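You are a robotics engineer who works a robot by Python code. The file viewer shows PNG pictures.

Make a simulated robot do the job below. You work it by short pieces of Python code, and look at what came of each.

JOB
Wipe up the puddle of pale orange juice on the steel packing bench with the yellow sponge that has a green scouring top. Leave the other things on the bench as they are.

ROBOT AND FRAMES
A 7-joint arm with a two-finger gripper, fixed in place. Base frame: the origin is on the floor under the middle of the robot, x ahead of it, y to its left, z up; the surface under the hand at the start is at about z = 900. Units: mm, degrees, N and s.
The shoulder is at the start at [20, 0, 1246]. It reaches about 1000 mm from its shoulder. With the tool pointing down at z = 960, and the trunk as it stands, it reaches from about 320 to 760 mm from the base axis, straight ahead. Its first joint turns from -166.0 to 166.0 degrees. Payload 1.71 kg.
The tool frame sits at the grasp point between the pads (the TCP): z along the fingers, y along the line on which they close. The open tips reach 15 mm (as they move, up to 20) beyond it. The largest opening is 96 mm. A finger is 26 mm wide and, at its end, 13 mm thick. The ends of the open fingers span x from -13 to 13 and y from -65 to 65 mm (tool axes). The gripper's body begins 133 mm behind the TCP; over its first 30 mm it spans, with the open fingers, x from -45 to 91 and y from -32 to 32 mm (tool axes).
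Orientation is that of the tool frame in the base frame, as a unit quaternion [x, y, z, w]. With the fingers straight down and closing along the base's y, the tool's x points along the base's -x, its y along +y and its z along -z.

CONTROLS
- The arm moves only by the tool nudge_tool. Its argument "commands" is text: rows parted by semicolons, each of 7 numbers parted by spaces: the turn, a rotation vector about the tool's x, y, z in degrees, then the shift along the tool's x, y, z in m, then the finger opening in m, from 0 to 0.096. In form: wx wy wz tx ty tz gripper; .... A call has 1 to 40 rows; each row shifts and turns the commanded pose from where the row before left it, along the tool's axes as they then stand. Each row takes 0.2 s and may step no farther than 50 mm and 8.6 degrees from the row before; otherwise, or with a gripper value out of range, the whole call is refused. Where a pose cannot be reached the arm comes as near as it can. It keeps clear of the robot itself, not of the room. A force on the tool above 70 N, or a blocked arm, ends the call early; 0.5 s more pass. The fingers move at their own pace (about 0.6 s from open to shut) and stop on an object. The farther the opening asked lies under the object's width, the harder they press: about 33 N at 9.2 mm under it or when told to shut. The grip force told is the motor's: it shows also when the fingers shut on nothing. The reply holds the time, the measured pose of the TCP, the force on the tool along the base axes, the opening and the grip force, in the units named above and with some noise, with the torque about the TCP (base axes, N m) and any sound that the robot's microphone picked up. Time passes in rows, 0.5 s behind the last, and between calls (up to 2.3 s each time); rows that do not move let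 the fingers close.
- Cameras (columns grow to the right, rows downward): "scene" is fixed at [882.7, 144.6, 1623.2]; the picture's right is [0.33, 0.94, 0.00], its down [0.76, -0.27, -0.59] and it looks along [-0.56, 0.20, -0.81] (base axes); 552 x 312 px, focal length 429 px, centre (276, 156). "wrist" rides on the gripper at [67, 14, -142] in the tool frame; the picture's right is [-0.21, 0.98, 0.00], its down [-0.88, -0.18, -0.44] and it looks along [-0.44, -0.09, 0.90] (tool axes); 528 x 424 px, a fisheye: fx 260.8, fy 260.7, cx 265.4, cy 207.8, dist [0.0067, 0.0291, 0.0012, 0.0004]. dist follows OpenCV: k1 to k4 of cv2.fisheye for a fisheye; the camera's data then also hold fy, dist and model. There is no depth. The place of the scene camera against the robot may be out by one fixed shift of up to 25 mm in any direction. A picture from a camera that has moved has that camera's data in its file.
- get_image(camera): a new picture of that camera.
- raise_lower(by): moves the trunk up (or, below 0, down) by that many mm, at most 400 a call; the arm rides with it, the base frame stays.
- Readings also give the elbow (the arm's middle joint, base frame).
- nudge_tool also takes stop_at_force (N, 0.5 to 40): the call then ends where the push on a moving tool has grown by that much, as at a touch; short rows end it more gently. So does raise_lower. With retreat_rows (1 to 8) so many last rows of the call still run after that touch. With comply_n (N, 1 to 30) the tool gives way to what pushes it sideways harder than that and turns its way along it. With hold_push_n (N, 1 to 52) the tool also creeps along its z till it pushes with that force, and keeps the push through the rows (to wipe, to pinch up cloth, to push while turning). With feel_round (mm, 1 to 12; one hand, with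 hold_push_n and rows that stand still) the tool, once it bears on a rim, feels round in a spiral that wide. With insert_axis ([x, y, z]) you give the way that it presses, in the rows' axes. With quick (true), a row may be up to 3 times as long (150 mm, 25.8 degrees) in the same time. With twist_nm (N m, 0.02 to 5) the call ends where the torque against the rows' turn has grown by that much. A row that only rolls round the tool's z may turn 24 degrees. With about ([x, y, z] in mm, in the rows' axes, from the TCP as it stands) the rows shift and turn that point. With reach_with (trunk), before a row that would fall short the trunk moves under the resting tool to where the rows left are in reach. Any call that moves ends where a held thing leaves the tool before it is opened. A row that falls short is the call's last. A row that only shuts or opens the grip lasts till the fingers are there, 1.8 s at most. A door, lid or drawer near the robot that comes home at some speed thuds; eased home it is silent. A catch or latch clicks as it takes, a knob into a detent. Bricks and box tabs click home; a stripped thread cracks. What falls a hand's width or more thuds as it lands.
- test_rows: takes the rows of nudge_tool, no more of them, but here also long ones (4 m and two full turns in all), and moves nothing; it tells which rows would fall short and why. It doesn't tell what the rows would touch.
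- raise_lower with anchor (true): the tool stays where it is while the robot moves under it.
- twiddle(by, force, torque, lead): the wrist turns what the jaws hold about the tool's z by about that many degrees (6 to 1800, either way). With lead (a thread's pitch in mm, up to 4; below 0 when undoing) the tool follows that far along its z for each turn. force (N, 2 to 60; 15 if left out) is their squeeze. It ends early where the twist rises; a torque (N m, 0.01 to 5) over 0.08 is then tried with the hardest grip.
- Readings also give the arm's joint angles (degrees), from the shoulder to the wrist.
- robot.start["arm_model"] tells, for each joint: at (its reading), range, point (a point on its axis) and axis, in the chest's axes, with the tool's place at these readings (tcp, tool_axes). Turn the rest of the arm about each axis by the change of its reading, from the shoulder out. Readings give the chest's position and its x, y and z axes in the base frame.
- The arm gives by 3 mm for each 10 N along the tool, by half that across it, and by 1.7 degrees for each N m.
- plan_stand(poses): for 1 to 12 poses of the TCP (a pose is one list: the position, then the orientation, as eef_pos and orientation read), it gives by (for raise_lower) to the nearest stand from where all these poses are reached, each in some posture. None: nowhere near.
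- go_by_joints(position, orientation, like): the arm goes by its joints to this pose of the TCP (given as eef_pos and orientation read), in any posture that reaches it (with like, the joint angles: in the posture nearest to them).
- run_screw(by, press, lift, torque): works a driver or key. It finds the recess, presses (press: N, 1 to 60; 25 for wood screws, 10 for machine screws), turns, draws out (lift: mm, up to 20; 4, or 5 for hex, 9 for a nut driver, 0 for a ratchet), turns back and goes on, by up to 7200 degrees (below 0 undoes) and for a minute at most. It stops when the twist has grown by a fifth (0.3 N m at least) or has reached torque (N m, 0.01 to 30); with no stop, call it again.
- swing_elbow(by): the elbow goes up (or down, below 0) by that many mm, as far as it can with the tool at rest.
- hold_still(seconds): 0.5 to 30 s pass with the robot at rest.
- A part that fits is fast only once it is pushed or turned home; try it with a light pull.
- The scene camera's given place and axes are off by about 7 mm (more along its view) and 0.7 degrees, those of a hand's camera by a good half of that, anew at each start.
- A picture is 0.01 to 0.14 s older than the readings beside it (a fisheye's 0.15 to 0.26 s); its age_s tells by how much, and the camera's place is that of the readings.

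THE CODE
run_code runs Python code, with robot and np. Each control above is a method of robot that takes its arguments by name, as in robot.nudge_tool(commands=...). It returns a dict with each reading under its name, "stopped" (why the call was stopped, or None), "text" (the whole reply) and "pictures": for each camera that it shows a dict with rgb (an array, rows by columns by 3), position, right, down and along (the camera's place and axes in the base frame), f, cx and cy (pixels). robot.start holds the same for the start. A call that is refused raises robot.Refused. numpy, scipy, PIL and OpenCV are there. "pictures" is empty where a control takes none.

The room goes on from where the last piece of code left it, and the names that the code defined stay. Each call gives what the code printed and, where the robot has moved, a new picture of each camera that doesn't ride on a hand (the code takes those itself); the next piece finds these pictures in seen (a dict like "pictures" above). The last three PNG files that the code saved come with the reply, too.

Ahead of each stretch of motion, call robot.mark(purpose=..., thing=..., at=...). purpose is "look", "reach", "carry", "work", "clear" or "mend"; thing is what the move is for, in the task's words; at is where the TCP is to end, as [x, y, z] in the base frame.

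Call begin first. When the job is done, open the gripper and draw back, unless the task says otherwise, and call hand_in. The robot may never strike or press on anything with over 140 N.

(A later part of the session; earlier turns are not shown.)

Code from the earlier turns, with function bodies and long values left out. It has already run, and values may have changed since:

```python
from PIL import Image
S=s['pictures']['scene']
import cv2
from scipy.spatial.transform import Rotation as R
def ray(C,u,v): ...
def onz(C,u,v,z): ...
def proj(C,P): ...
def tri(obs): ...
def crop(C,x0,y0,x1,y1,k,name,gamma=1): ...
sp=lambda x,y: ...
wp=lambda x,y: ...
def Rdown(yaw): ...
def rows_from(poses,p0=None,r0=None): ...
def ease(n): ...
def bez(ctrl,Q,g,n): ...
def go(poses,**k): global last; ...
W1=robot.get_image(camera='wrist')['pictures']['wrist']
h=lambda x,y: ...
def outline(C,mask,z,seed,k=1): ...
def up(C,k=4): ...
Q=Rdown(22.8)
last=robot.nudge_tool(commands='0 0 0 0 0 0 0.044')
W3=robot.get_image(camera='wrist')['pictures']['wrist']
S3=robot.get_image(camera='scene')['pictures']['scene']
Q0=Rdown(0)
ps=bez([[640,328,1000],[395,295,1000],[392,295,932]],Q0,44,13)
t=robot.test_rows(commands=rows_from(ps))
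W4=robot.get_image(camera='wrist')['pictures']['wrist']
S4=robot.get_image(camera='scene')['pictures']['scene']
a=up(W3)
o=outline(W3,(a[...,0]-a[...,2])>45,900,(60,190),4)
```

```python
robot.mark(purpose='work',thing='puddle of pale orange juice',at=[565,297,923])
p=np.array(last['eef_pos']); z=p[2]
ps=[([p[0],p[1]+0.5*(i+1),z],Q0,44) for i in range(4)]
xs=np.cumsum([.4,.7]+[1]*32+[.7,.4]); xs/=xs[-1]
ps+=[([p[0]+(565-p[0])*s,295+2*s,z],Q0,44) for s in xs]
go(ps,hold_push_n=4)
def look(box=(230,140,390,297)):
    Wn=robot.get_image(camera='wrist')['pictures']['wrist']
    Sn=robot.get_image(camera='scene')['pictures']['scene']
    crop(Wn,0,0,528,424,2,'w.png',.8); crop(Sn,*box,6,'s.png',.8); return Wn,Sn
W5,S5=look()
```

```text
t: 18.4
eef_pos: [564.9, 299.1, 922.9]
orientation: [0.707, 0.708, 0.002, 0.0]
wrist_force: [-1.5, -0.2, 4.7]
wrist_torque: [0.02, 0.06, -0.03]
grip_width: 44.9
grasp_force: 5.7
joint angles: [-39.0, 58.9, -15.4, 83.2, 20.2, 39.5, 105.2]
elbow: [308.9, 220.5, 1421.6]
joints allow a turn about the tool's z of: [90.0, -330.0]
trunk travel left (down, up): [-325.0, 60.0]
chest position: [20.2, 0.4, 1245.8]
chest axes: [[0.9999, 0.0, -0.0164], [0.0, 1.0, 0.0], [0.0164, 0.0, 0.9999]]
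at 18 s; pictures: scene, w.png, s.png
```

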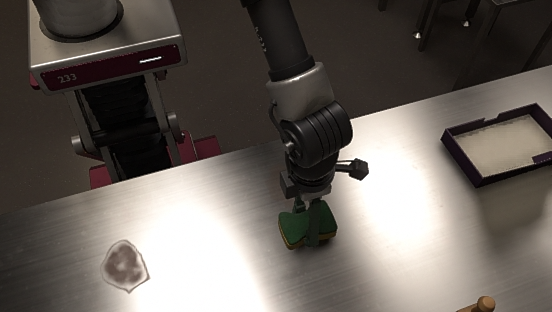

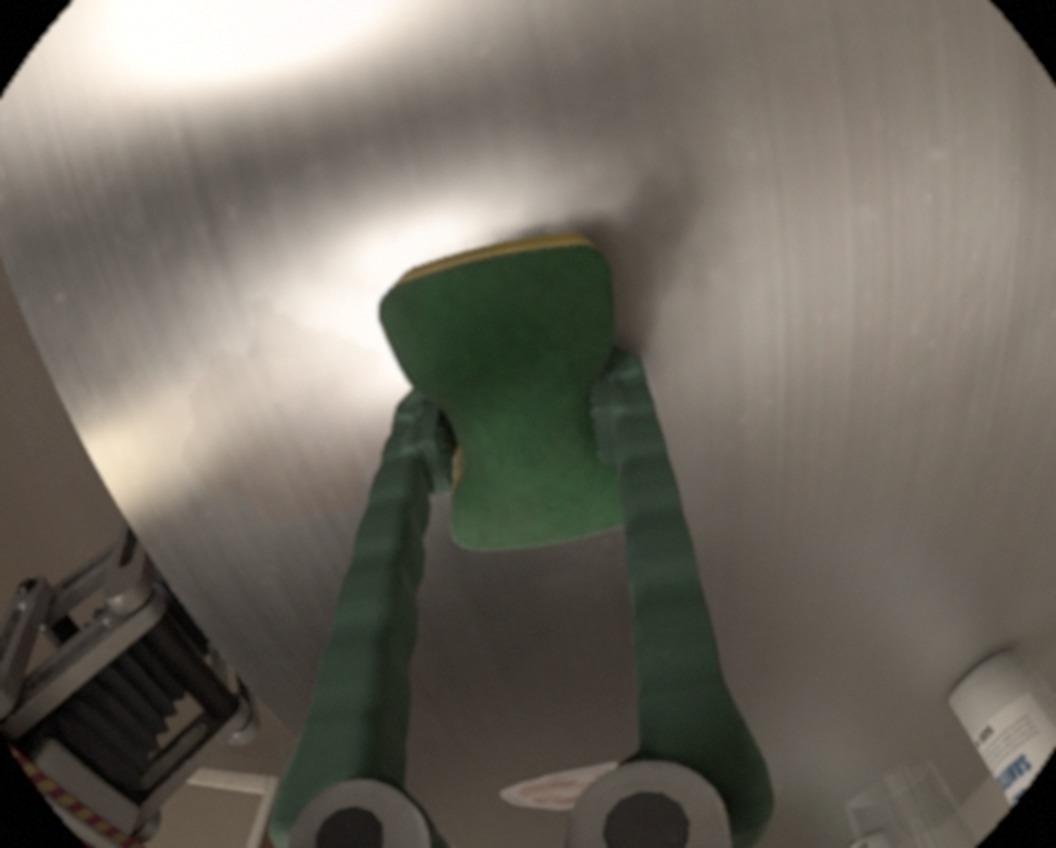

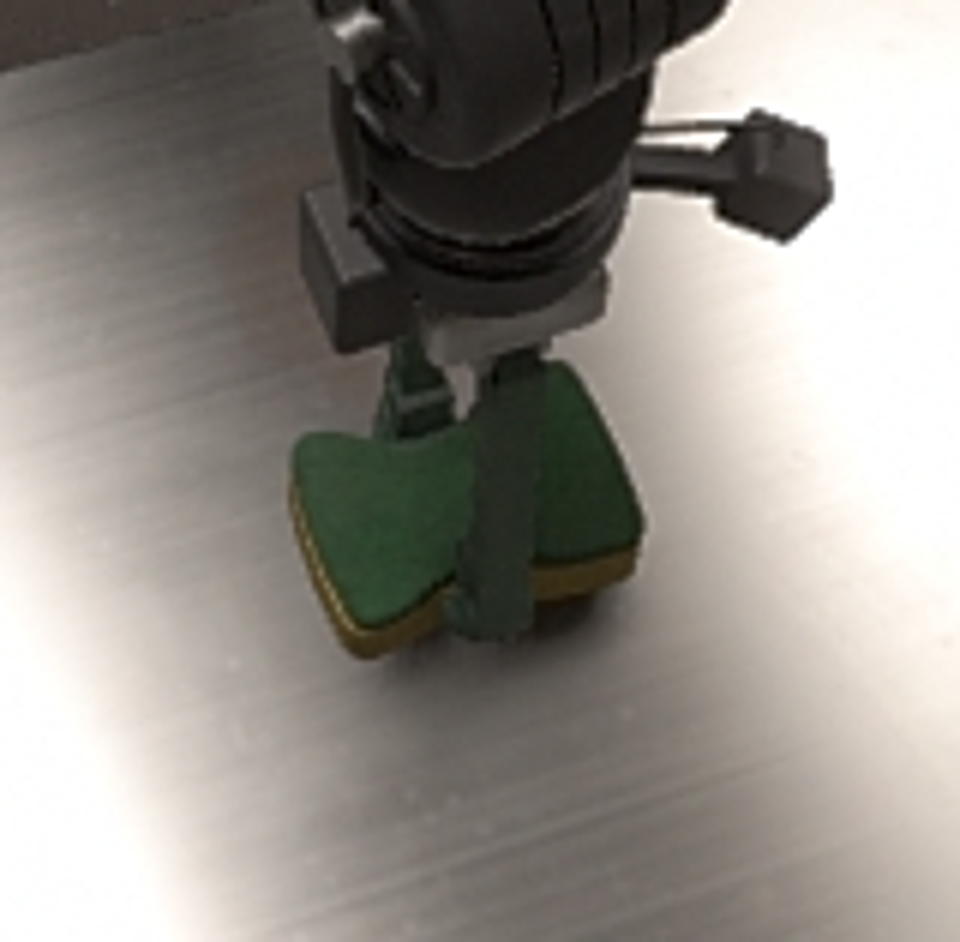

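```python
def avg(cam,n=5):
    Cs=[robot.get_image(camera=cam)['pictures'][cam] for _ in range(n)]
    C=dict(Cs[-1]); C['rgb']=np.mean([c['rgb'].astype(np.float32) for c in Cs],0); return C
def top(C,off=(0,0,0),xr=(340,680),yr=(190,410),k=2):
    X,Y=np.meshgrid(np.arange(*xr,1/k),np.arange(yr[1],yr[0],-1/k))
    P=np.stack([X,Y,np.full_like(X,900.)],-1)+np.array(off)-np.array(C['position'])
    q=np.stack([P@np.array(C[n]) for n in('right','down','along')],-1)
    if C.get('model')=='fisheye':
        r=np.hypot(q[...,0],q[...,1]); th=np.arctan2(r,q[...,2]); d=C['dist']; s=th*(1+d[0]*th**2+d[1]*th**4+d[2]*th**6+d[3]*th**8)/r
    else: s=1/q[...,2]
    return cv2.remap(C['rgb'].astype(np.float32),(C['cx']+C['f']*s*q[...,0]).astype(np.float32),(C['cy']+C['f']*s*q[...,1]).astype(np.float32),cv2.INTER_CUBIC)
def panel(T,name):
    B=cv2.GaussianBlur(T,(0,0),2); c=(B[...,0]-B[...,2])/(B.mean(-1)+5); c=np.clip(128+(c-np.median(c))*1500,0,255)
    g=T.mean(-1); hp=np.clip(128+(g-cv2.GaussianBlur(g,(0,0),12))*12,0,255)
    im=np.vstack([np.clip(T,0,255),np.repeat(c[...,None],3,-1),np.repeat(hp[...,None],3,-1)]).astype(np.uint8)
    Image.fromarray(im).save(name)
A5=avg('wrist'); panel(top(A5),'w.png')
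B5=avg('scene'); panel(top(B5,(-7,20,0)),'s.png')
```

```text
at 18 s; pictures: w.png, s.png
```

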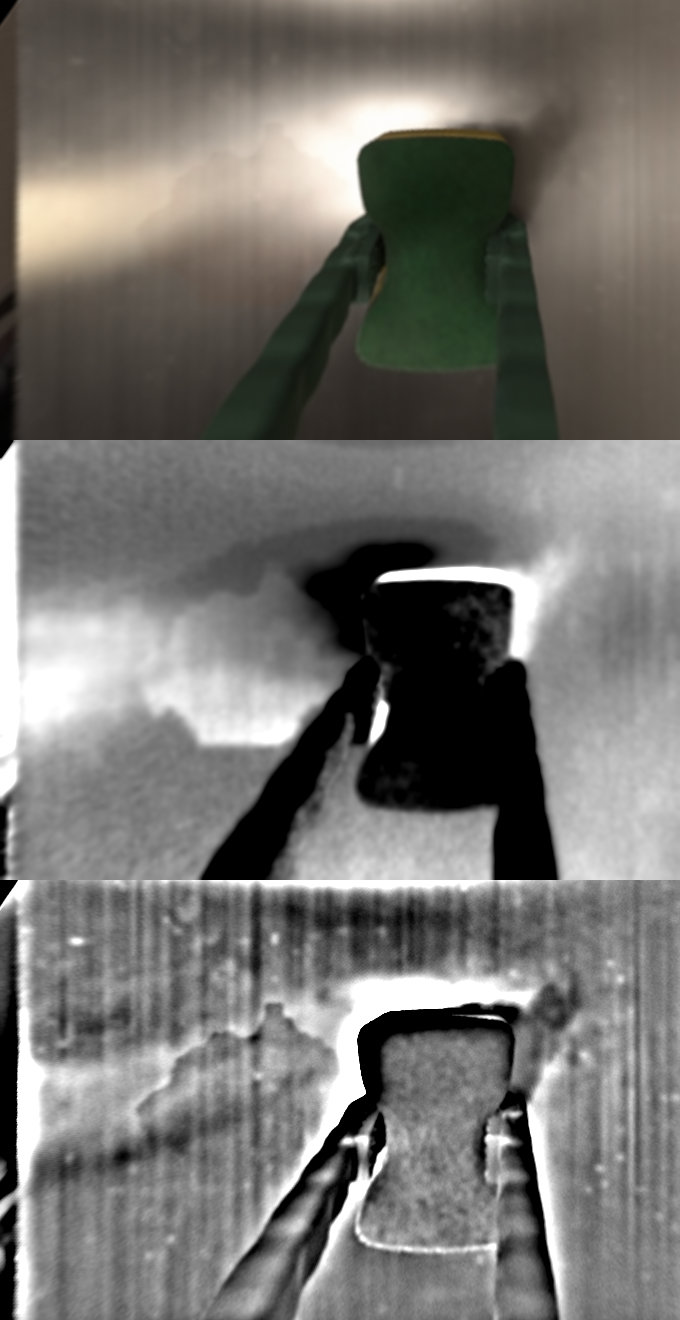

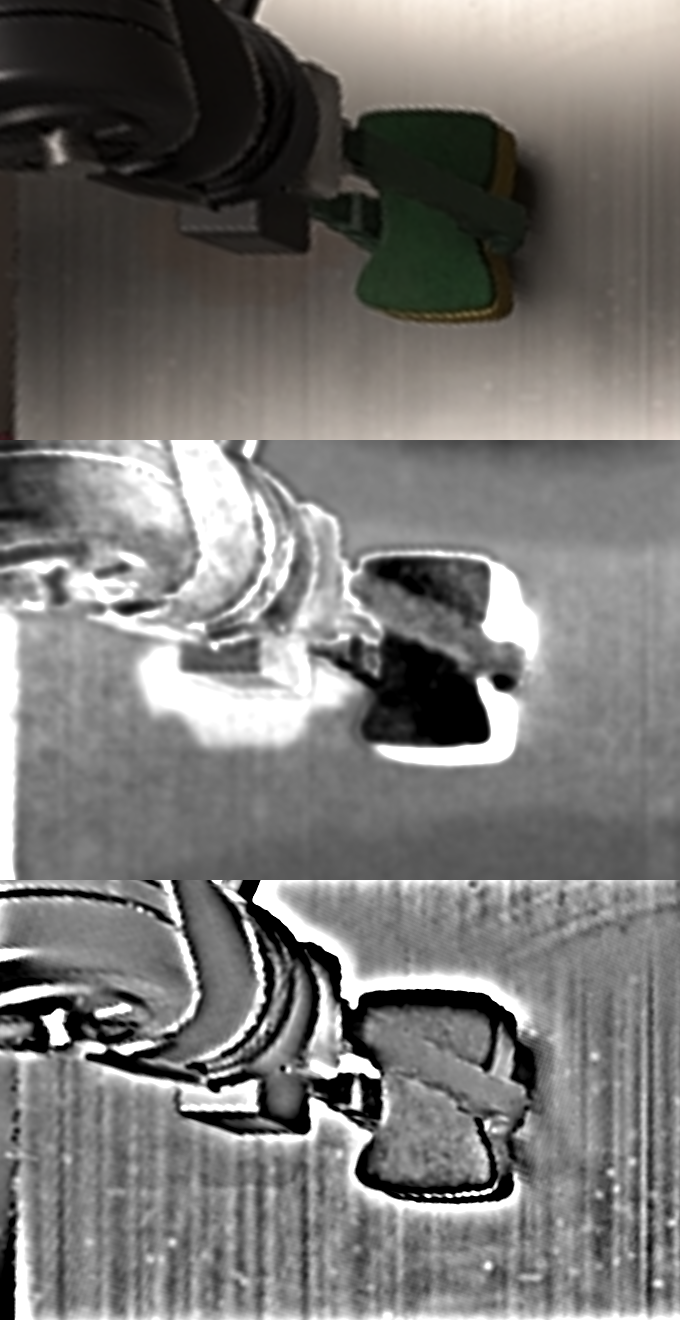

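```python
def stroke(way,n,g=44):
    from scipy.interpolate import PchipInterpolator
    p=np.array(last['eef_pos']); pts=np.array([p[:2]]+way,float)
    d=np.r_[0,np.cumsum(np.linalg.norm(np.diff(pts,axis=0),axis=1))]
    f=PchipInterpolator(d/d[-1],pts); s=np.cumsum([.4,.7]+[1]*(n-4)+[.7,.4]); s/=s[-1]
    return [([*f(x),p[2]],Q0,g) for x in s]
robot.mark(purpose='work',thing='puddle of pale orange juice',at=[392,297,923])
go(stroke([[520,308],[445,308],[392,297]],32),hold_push_n=4.5)
A6=avg('wrist'); panel(top(A6),'w.png')
B6=avg('scene'); panel(top(B6,(-7,20,0)),'s.png')
```

```text
t: 25.1
eef_pos: [394.2, 296.6, 921.9]
orientation: [0.707, 0.708, 0.0, 0.004]
wrist_force: [1.2, 0.9, 4.6]
wrist_torque: [0.01, -0.04, 0.0]
grip_width: 44.9
grasp_force: 5.9
joint angles: [-49.8, 47.4, -12.3, 115.0, 25.1, 19.2, 107.6]
elbow: [232.0, 242.0, 1488.7]
joints allow a turn about the tool's z of: [100.0, -360.0]
trunk travel left (down, up): [-325.0, 60.0]
chest position: [20.4, 0.4, 1245.8]
chest axes: [[0.9999, 0.0, -0.0165], [0.0, 1.0, 0.0], [0.0165, 0.0, 0.9999]]
at 25 s; pictures: scene, w.png, s.png
```

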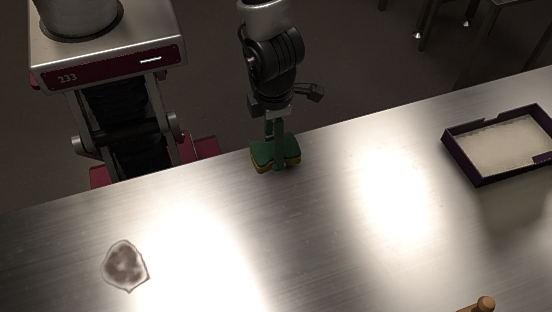

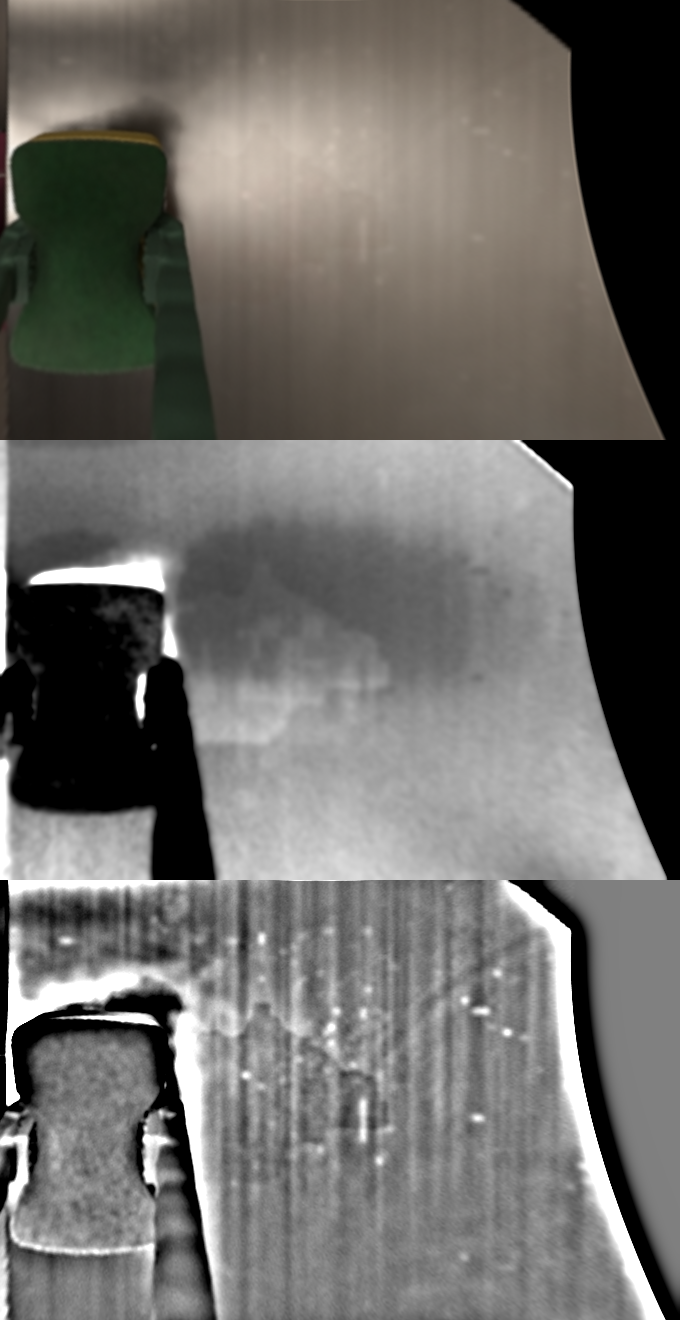

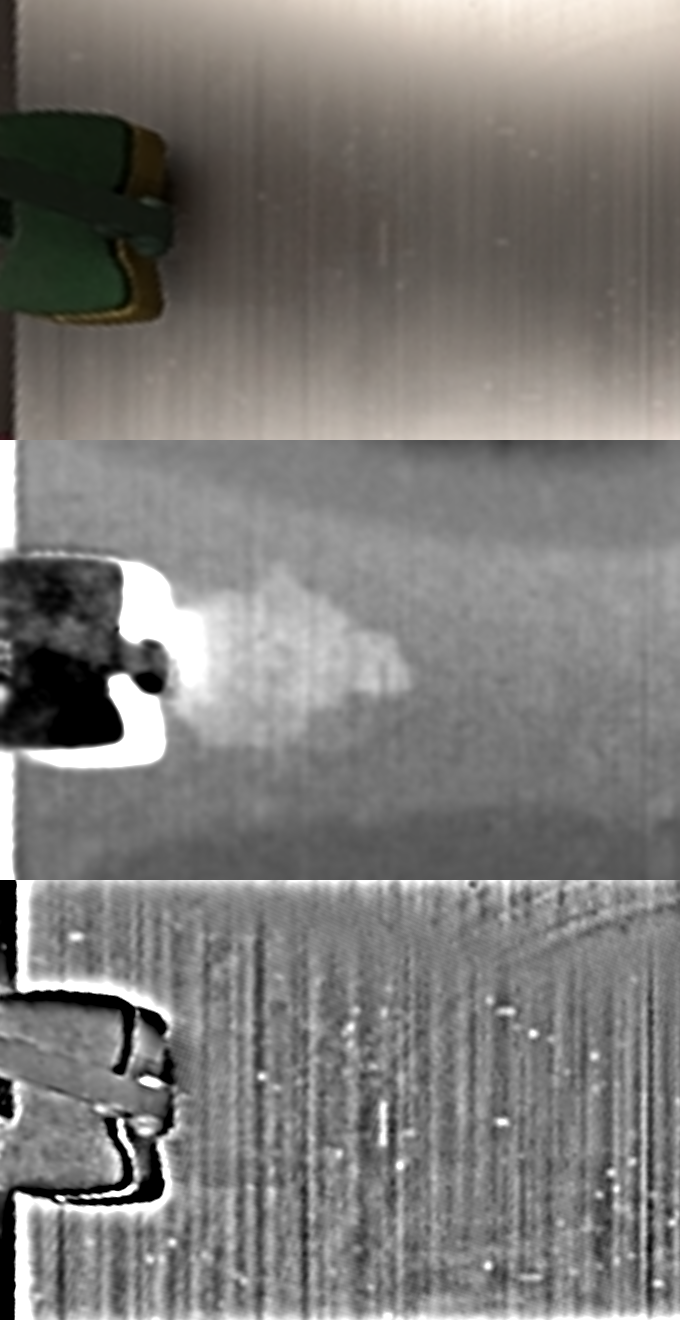

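```python
def chroma(T,x0,x1,y0,y1):
    a=T[int((410-y1)*2):int((410-y0)*2),int((x0-340)*2):int((x1-340)*2)].reshape(-1,3).mean(0); return (a[0]-a[2])/(a.mean()+5)
def rep(B):
    T=top(B,(-7,20,0)); print('rim %.4f  mid %.4f  tip %.4f'%(chroma(T,445,480,261,269)-chroma(T,445,480,243,251),chroma(T,485,505,290,315)-chroma(T,550,565,290,315),chroma(T,520,535,287,305)-chroma(T,550,565,287,305)))
for B in (S,B5,B6): rep(B)
robot.mark(purpose='work',thing='puddle of pale orange juice',at=[580,300,922])
go(stroke([[440,297],[500,299],[580,300]],36),hold_push_n=5)
A7=avg('wrist'); panel(top(A7),'w.png')
B7=avg('scene'); panel(top(B7,(-7,20,0)),'s.png'); rep(B7)
```

```text
rim 0.4745  mid 0.6365  tip 0.1959
rim 0.0870  mid 0.1087  tip 0.0300
rim 0.0282  mid 0.0392  tip 0.0351
t: 32.8
eef_pos: [576.3, 301.4, 921.6]
orientation: [0.709, 0.706, -0.004, -0.004]
wrist_force: [-1.4, -0.1, 5.3]
wrist_torque: [-0.06, 0.09, -0.02]
grip_width: 44.9
grasp_force: 6.0
joint angles: [-38.7, 60.8, -16.4, 79.3, 21.2, 42.6, 104.9]
elbow: [318.7, 222.5, 1412.6]
joints allow a turn about the tool's z of: [90.0, -330.0]
trunk travel left (down, up): [-325.0, 60.0]
chest position: [20.0, 0.4, 1245.8]
chest axes: [[0.9999, 0.0, -0.0162], [0.0, 1.0, 0.0001], [0.0162, -0.0001, 0.9999]]
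rim 0.0112  mid 0.1319  tip 0.0608
at 33 s; pictures: scene, w.png, s.png
```

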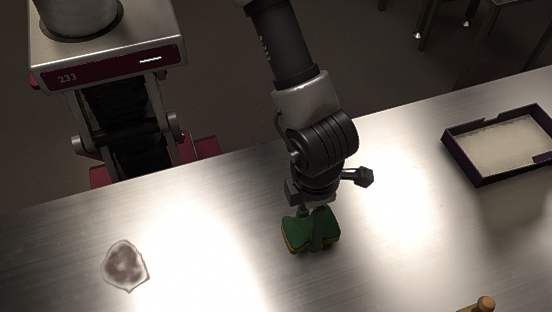

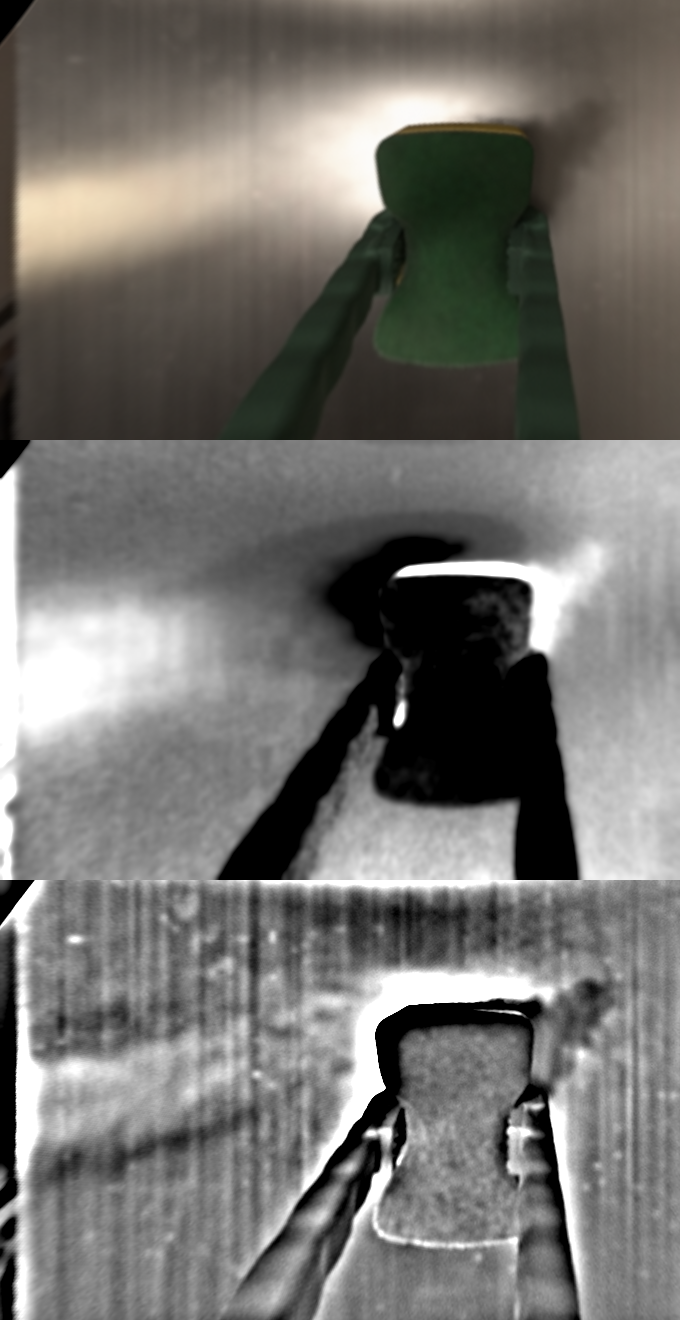

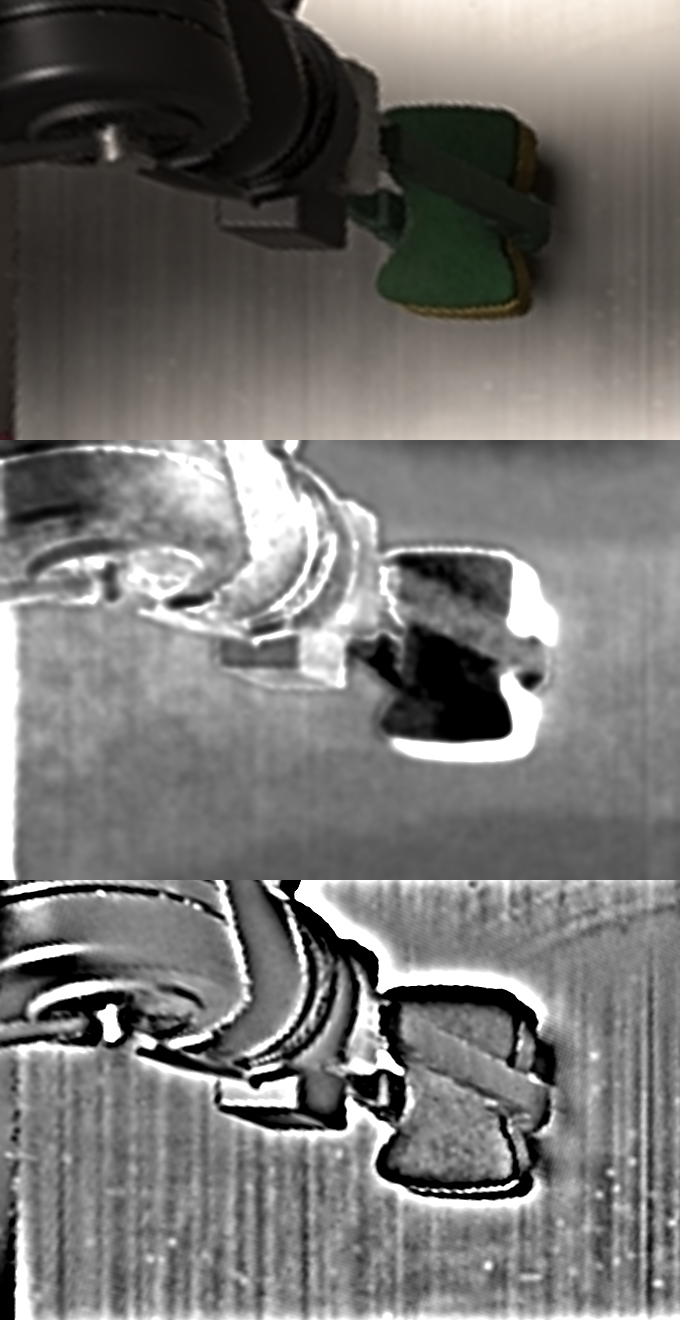

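```python
A7=avg('wrist',16); B7=avg('scene',16)
def cm(T,gain=4000,ref=None):
    B=cv2.GaussianBlur(T,(0,0),3); c=(B[...,0]-B[...,2])/(B.mean(-1)+5); return np.clip(128+(c-np.median(c[300:340,150:300]))*gain,0,255).astype(np.uint8)
Image.fromarray(np.vstack([cm(top(A7)),cm(top(B7,(-7,20,0))),cm(top(B6,(-7,20,0)))])).save('s.png')
for B in (S,B5,B6,B7):
    T=top(B,(-7,20,0)); print([round(float(chroma(T,445,480,y,y+4)),3) for y in range(230,284,4)])
for A in (A5,A6,A7):
    T=top(A); print([round(float(chroma(T,445,470,y,y+4)),3) for y in range(230,284,4)])
```

```text
[0.112, 0.11, 0.109, 0.112, 0.114, 0.118, 0.132, 0.299, 0.556, 0.698, 0.755, 0.783, 0.801, 0.804]
[0.112, 0.111, 0.11, 0.112, 0.113, 0.116, 0.141, 0.182, 0.198, 0.206, 0.208, 0.218, 0.211, 0.199]
[0.115, 0.114, 0.115, 0.116, 0.118, 0.119, 0.127, 0.142, 0.144, 0.148, 0.146, 0.15, 0.155, 0.158]
[0.112, 0.11, 0.11, 0.113, 0.113, 0.115, 0.118, 0.122, 0.124, 0.126, 0.127, 0.131, 0.138, 0.138]
[0.158, 0.16, 0.156, 0.156, 0.157, 0.156, 0.177, 0.238, 0.239, 0.233, 0.225, 0.218, 0.218, 0.216]
[0.194, 0.188, 0.183, 0.183, 0.182, 0.179, 0.179, 0.2, 0.202, 0.198, 0.193, 0.189, 0.188, 0.184]
[0.164, 0.16, 0.159, 0.159, 0.16, 0.158, 0.158, 0.163, 0.165, 0.165, 0.163, 0.166, 0.17, 0.175]
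at 33 s; pictures: s.png
```

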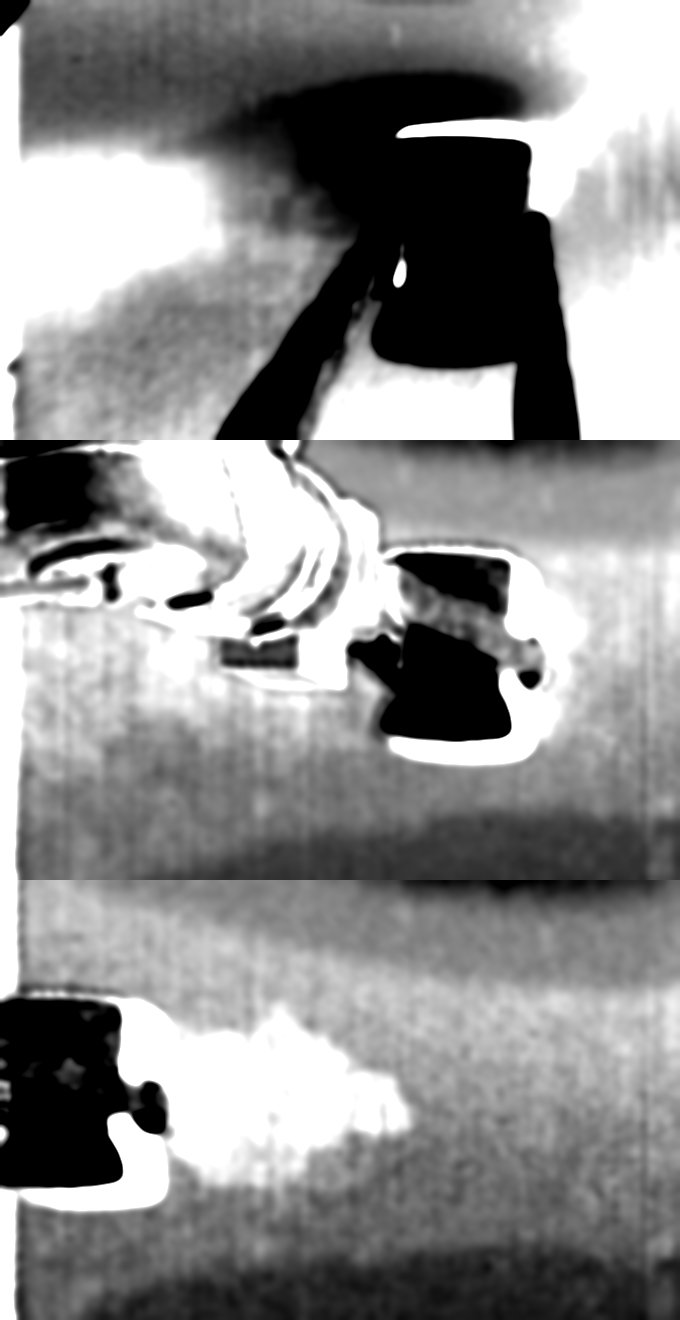

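```python
robot.mark(purpose='work',thing='puddle of pale orange juice',at=[578,302,922])
p=np.array(last['eef_pos'])
s=np.cumsum([.35,.7]+[1]*16+[.7,.35]); s/=s[-1]
ps=[([p[0]+(381-p[0])*x,p[1]+(297-p[1])*x,p[2]],Q0,44) for x in s]+[([381+(578-381)*x,297+5*x,p[2]],Q0,44) for x in s]
go(ps,hold_push_n=5)
A8=avg('wrist',10); B8=avg('scene',10)
panel(top(A8),'w.png'); panel(top(B8,(-7,20,0)),'s.png')
T=top(B8,(-7,20,0)); print([round(float(chroma(T,445,480,y,y+4)),3) for y in range(230,284,4)])
for B in (B7,B8):
    T=top(B,(-7,20,0)); print([round(float(chroma(T,x,x+6,280,298)),3) for x in range(360,446,6)])
```

```text
t: 41.3
eef_pos: [577.2, 301.6, 922.8]
orientation: [0.709, 0.706, 0.001, 0.0]
wrist_force: [-1.0, 0.1, 5.3]
wrist_torque: [-0.01, 0.07, -0.01]
grip_width: 44.9
grasp_force: 5.6
joint angles: [-39.6, 60.8, -17.6, 79.6, 22.5, 42.1, 104.1]
elbow: [311.3, 225.0, 1413.2]
joints allow a turn about the tool's z of: [90.0, -330.0]
trunk travel left (down, up): [-325.0, 60.0]
chest position: [20.2, 0.4, 1245.8]
chest axes: [[0.9999, 0.0, -0.0163], [0.0, 1.0, 0.0], [0.0163, 0.0, 0.9999]]
[0.112, 0.109, 0.11, 0.112, 0.112, 0.113, 0.114, 0.116, 0.116, 0.117, 0.118, 0.119, 0.124, 0.125]
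[0.133, 0.135, 0.13, 0.134, 0.134, 0.127, 0.133, 0.128, 0.137, 0.143, 0.143, 0.147, 0.144, 0.141, 0.14]
[0.136, 0.133, 0.129, 0.131, 0.131, 0.128, 0.129, 0.131, 0.131, 0.127, 0.128, 0.133, 0.128, 0.128, 0.129]
at 41 s; pictures: scene, w.png, s.png
```

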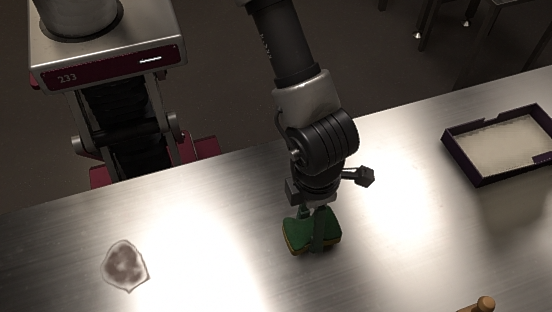

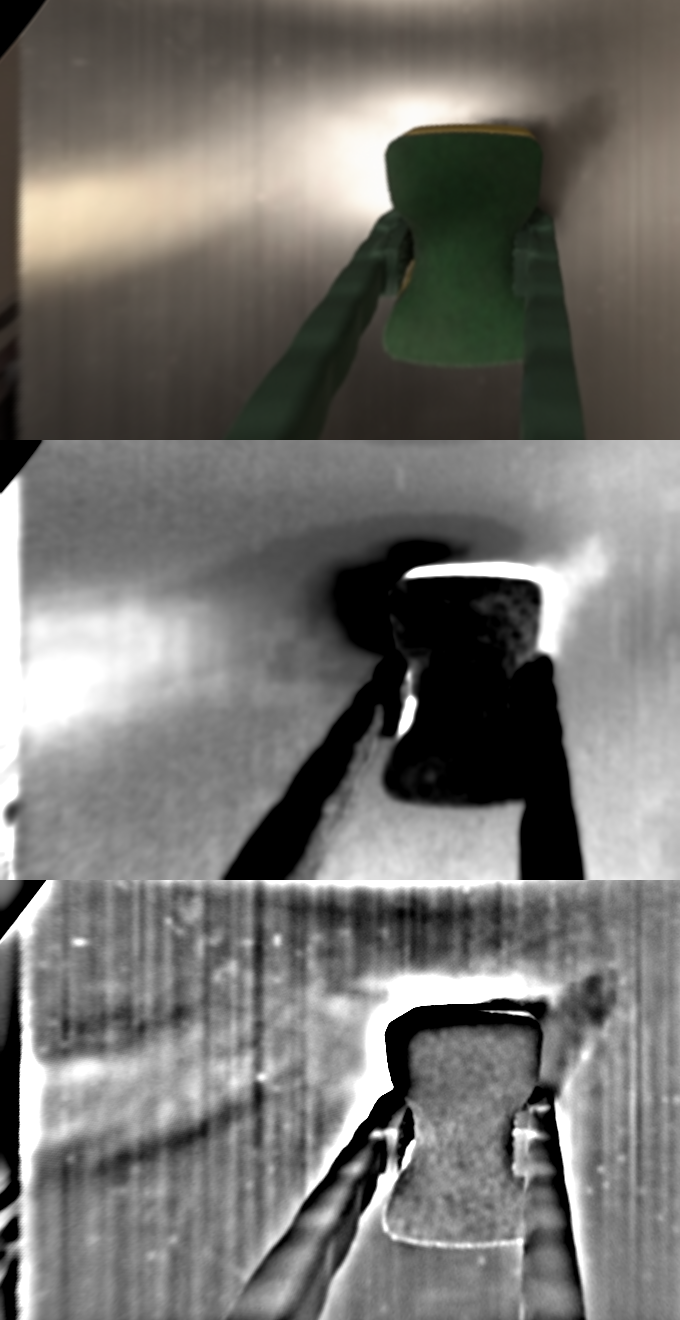

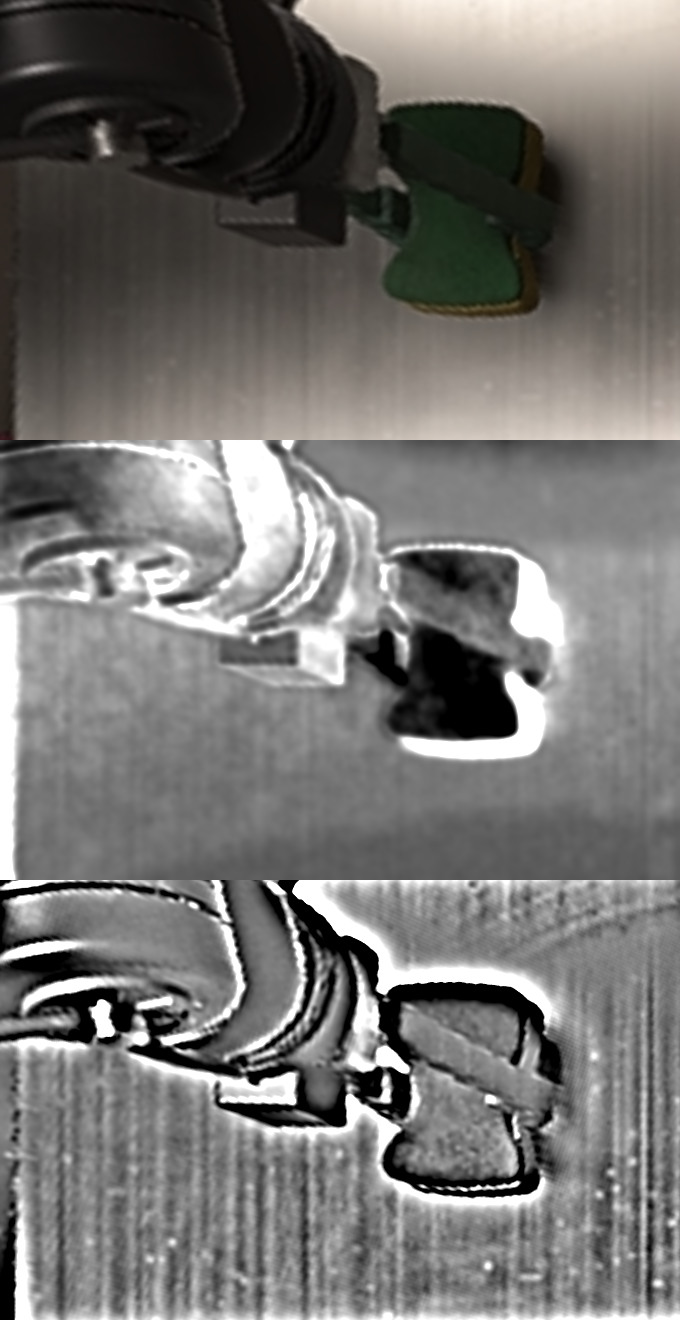

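```python
robot.mark(purpose='carry',thing='yellow sponge with green scouring top',at=[648.5,329,926])
p=np.array(last['eef_pos'])
go(bez([[p[0],p[1],965],[648.5,329,965],[648.5,329,926]],Q,44,10))
A9=avg('wrist',6); B9=avg('scene',6)
panel(top(A9),'w.png'); panel(top(B9,(-7,20,0)),'s.png'); rep(B9)
```

```text
t: 43.5
eef_pos: [647.5, 329.9, 925.1]
orientation: [0.554, 0.833, 0.001, 0.002]
wrist_force: [-0.1, 0.5, 3.6]
wrist_torque: [0.01, 0.02, -0.02]
grip_width: 44.9
grasp_force: 6.0
joint angles: [-34.4, 70.3, -14.3, 54.6, 15.5, 55.7, 88.0]
elbow: [347.2, 214.5, 1345.3]
joints allow a turn about the tool's z of: [90.0, -280.0]
trunk travel left (down, up): [-325.0, 60.0]
chest position: [20.4, 0.1, 1245.8]
chest axes: [[0.9999, 0.0, -0.0165], [0.0, 1.0, 0.0003], [0.0165, -0.0003, 0.9999]]
rim 0.0097  mid 0.0066  tip -0.0036
at 44 s; pictures: scene, w.png, s.png
```

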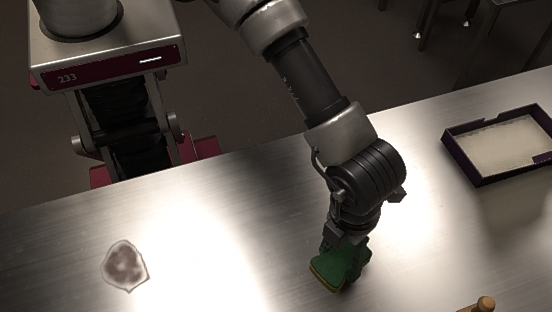

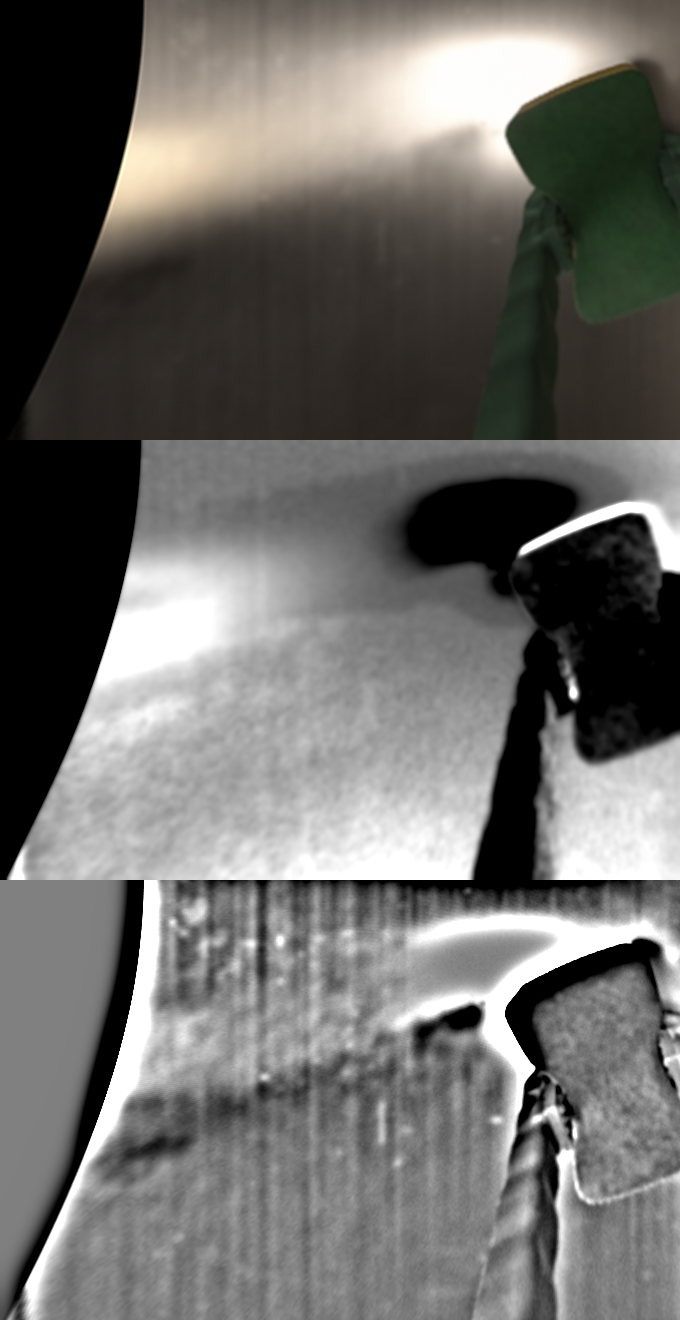

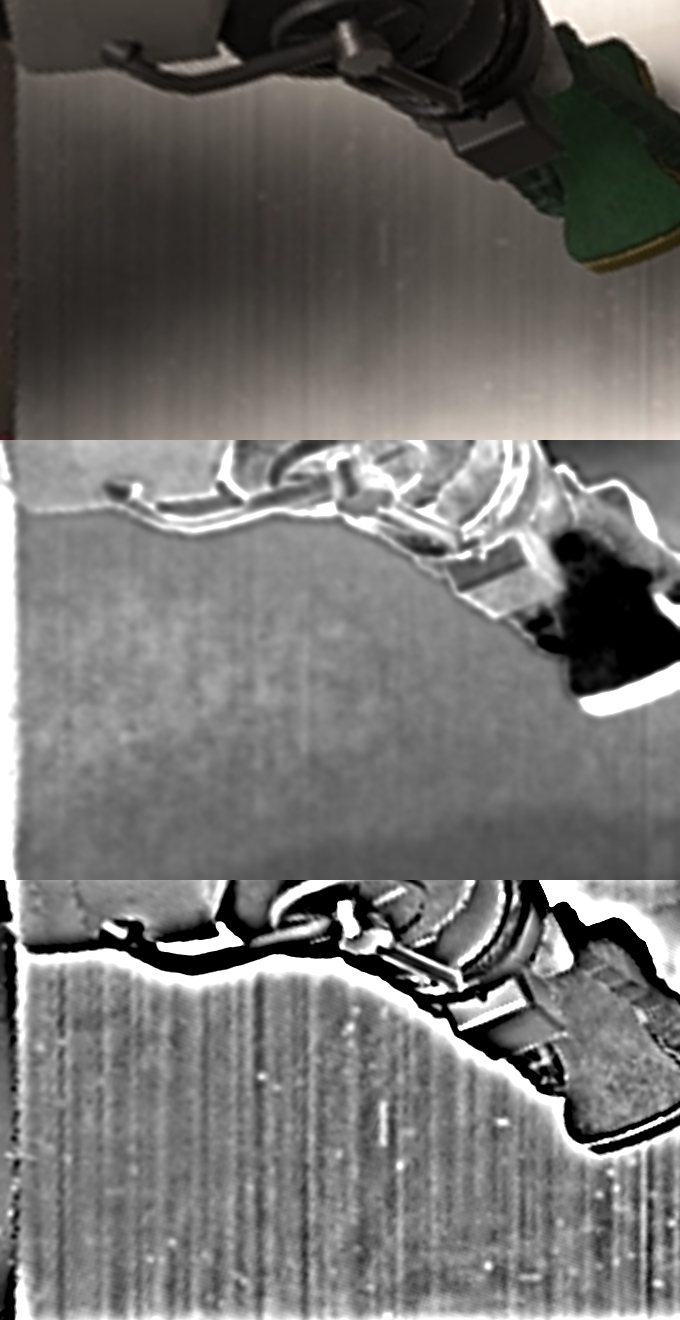

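```python
robot.mark(purpose='clear',thing='yellow sponge with green scouring top',at=[610,315,1060])
p=np.array(last['eef_pos']); r=R.from_quat(last['orientation'])
go([(p,r,96)]+bez([[p[0],p[1],1010],[610,315,1060]],Q,96,7))
Wf=robot.get_image(camera='wrist')['pictures']['wrist']
Sf=robot.get_image(camera='scene')['pictures']['scene']
crop(Wf,0,0,528,424,2,'w.png'); crop(Sf,0,0,552,312,3,'s.png')
```

```text
t: 46.0
eef_pos: [613.0, 316.4, 1059.2]
orientation: [0.552, 0.834, -0.001, 0.0]
wrist_force: [-0.5, -0.8, -0.1]
wrist_torque: [0.01, 0.02, -0.03]
grip_width: 96.1
grasp_force: 0.1
joint angles: [-37.0, 52.8, -15.6, 68.4, 13.8, 59.7, 87.6]
elbow: [300.5, 197.3, 1460.1]
joints allow a turn about the tool's z of: [100.0, -290.0]
trunk travel left (down, up): [-325.0, 60.0]
chest position: [20.7, 0.6, 1245.7]
chest axes: [[0.9999, 0.0, -0.0168], [0.0, 1.0, -0.0001], [0.0168, 0.0001, 0.9999]]
at 46 s; pictures: scene, w.png, s.png
```

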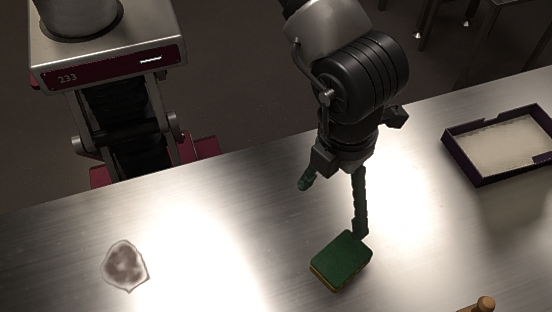

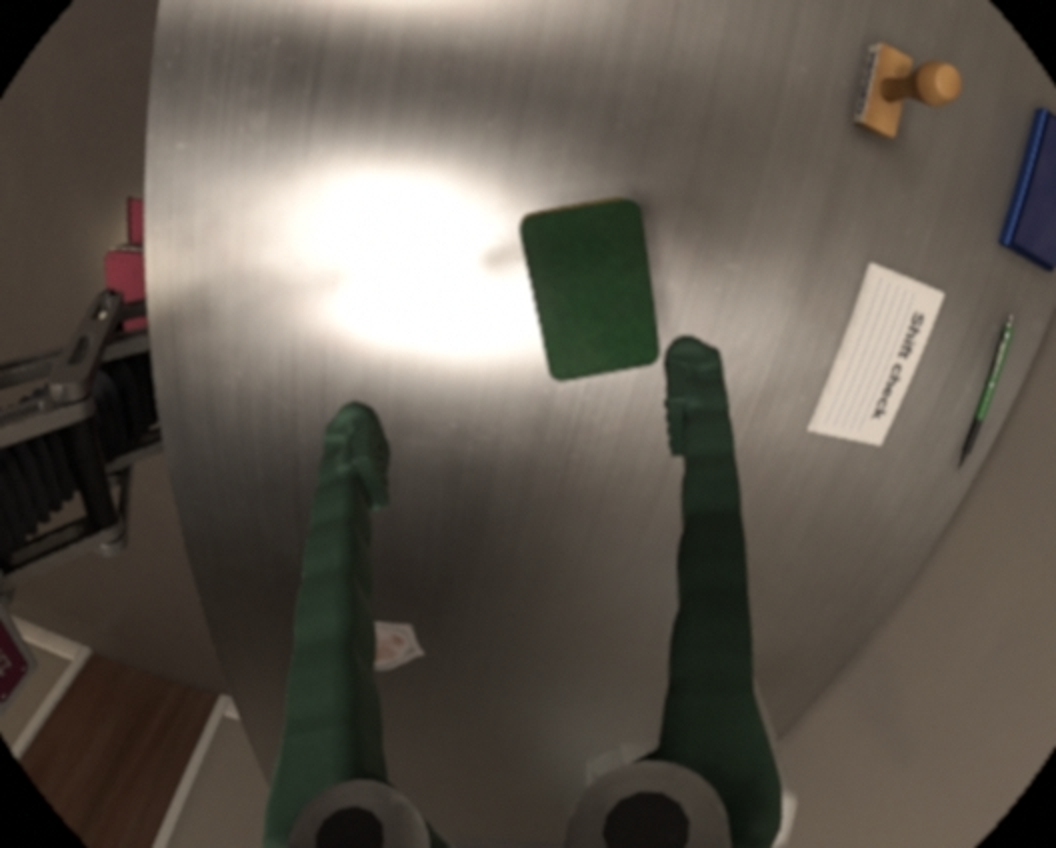

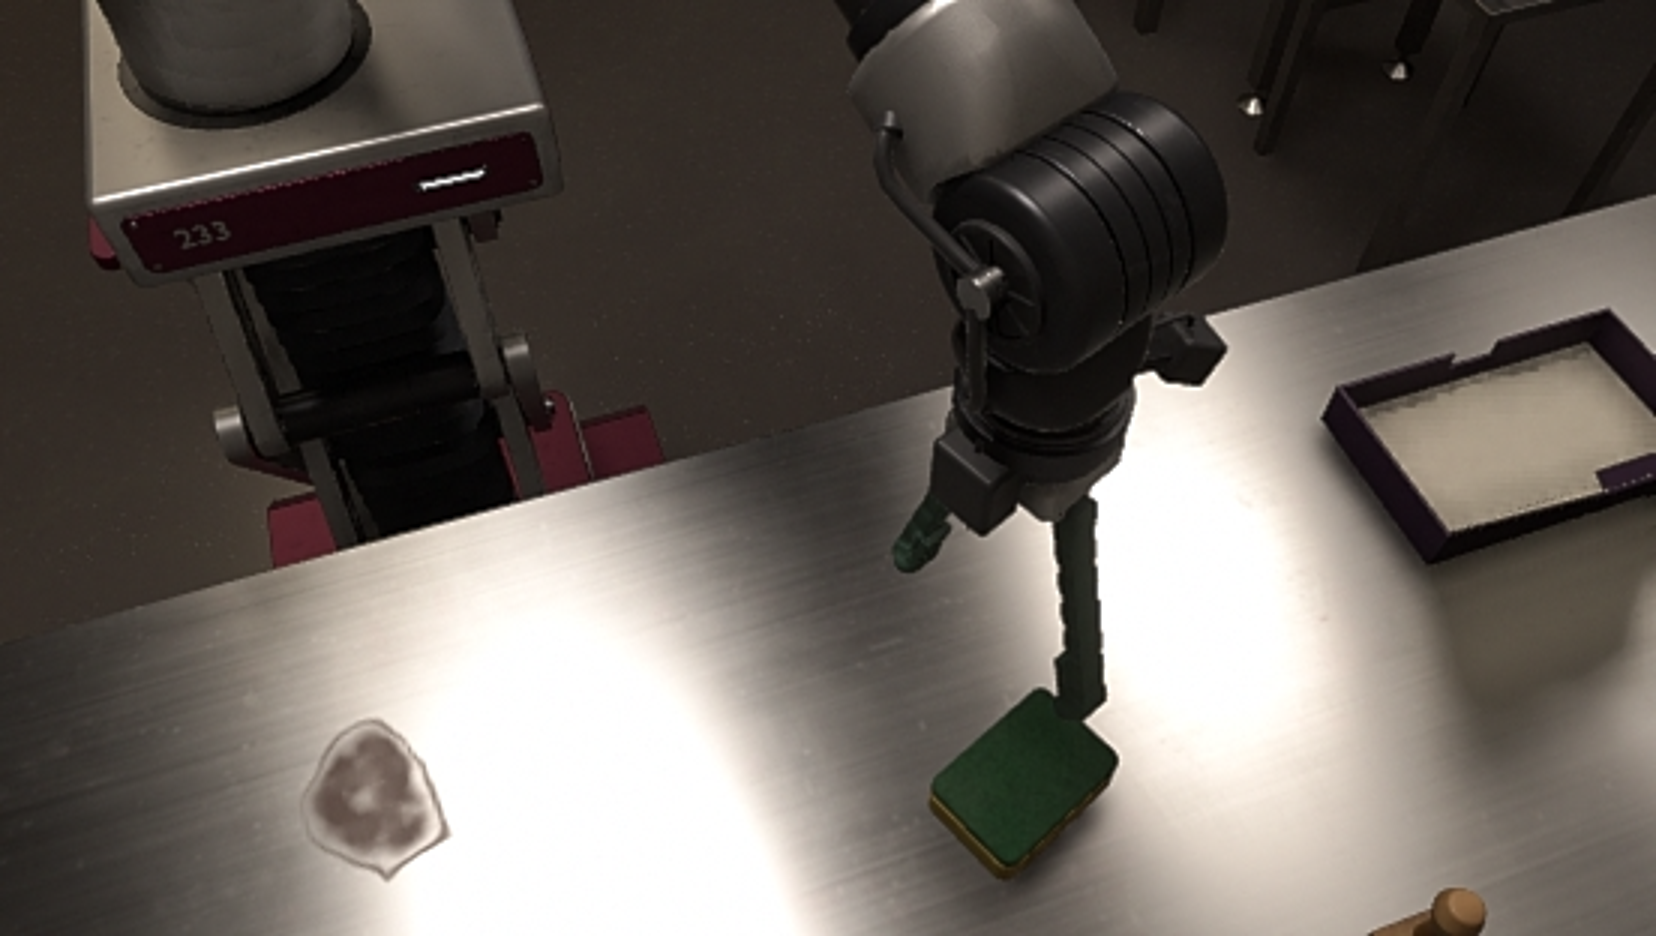

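Request:
hand_in()

```text
Handed in.
```

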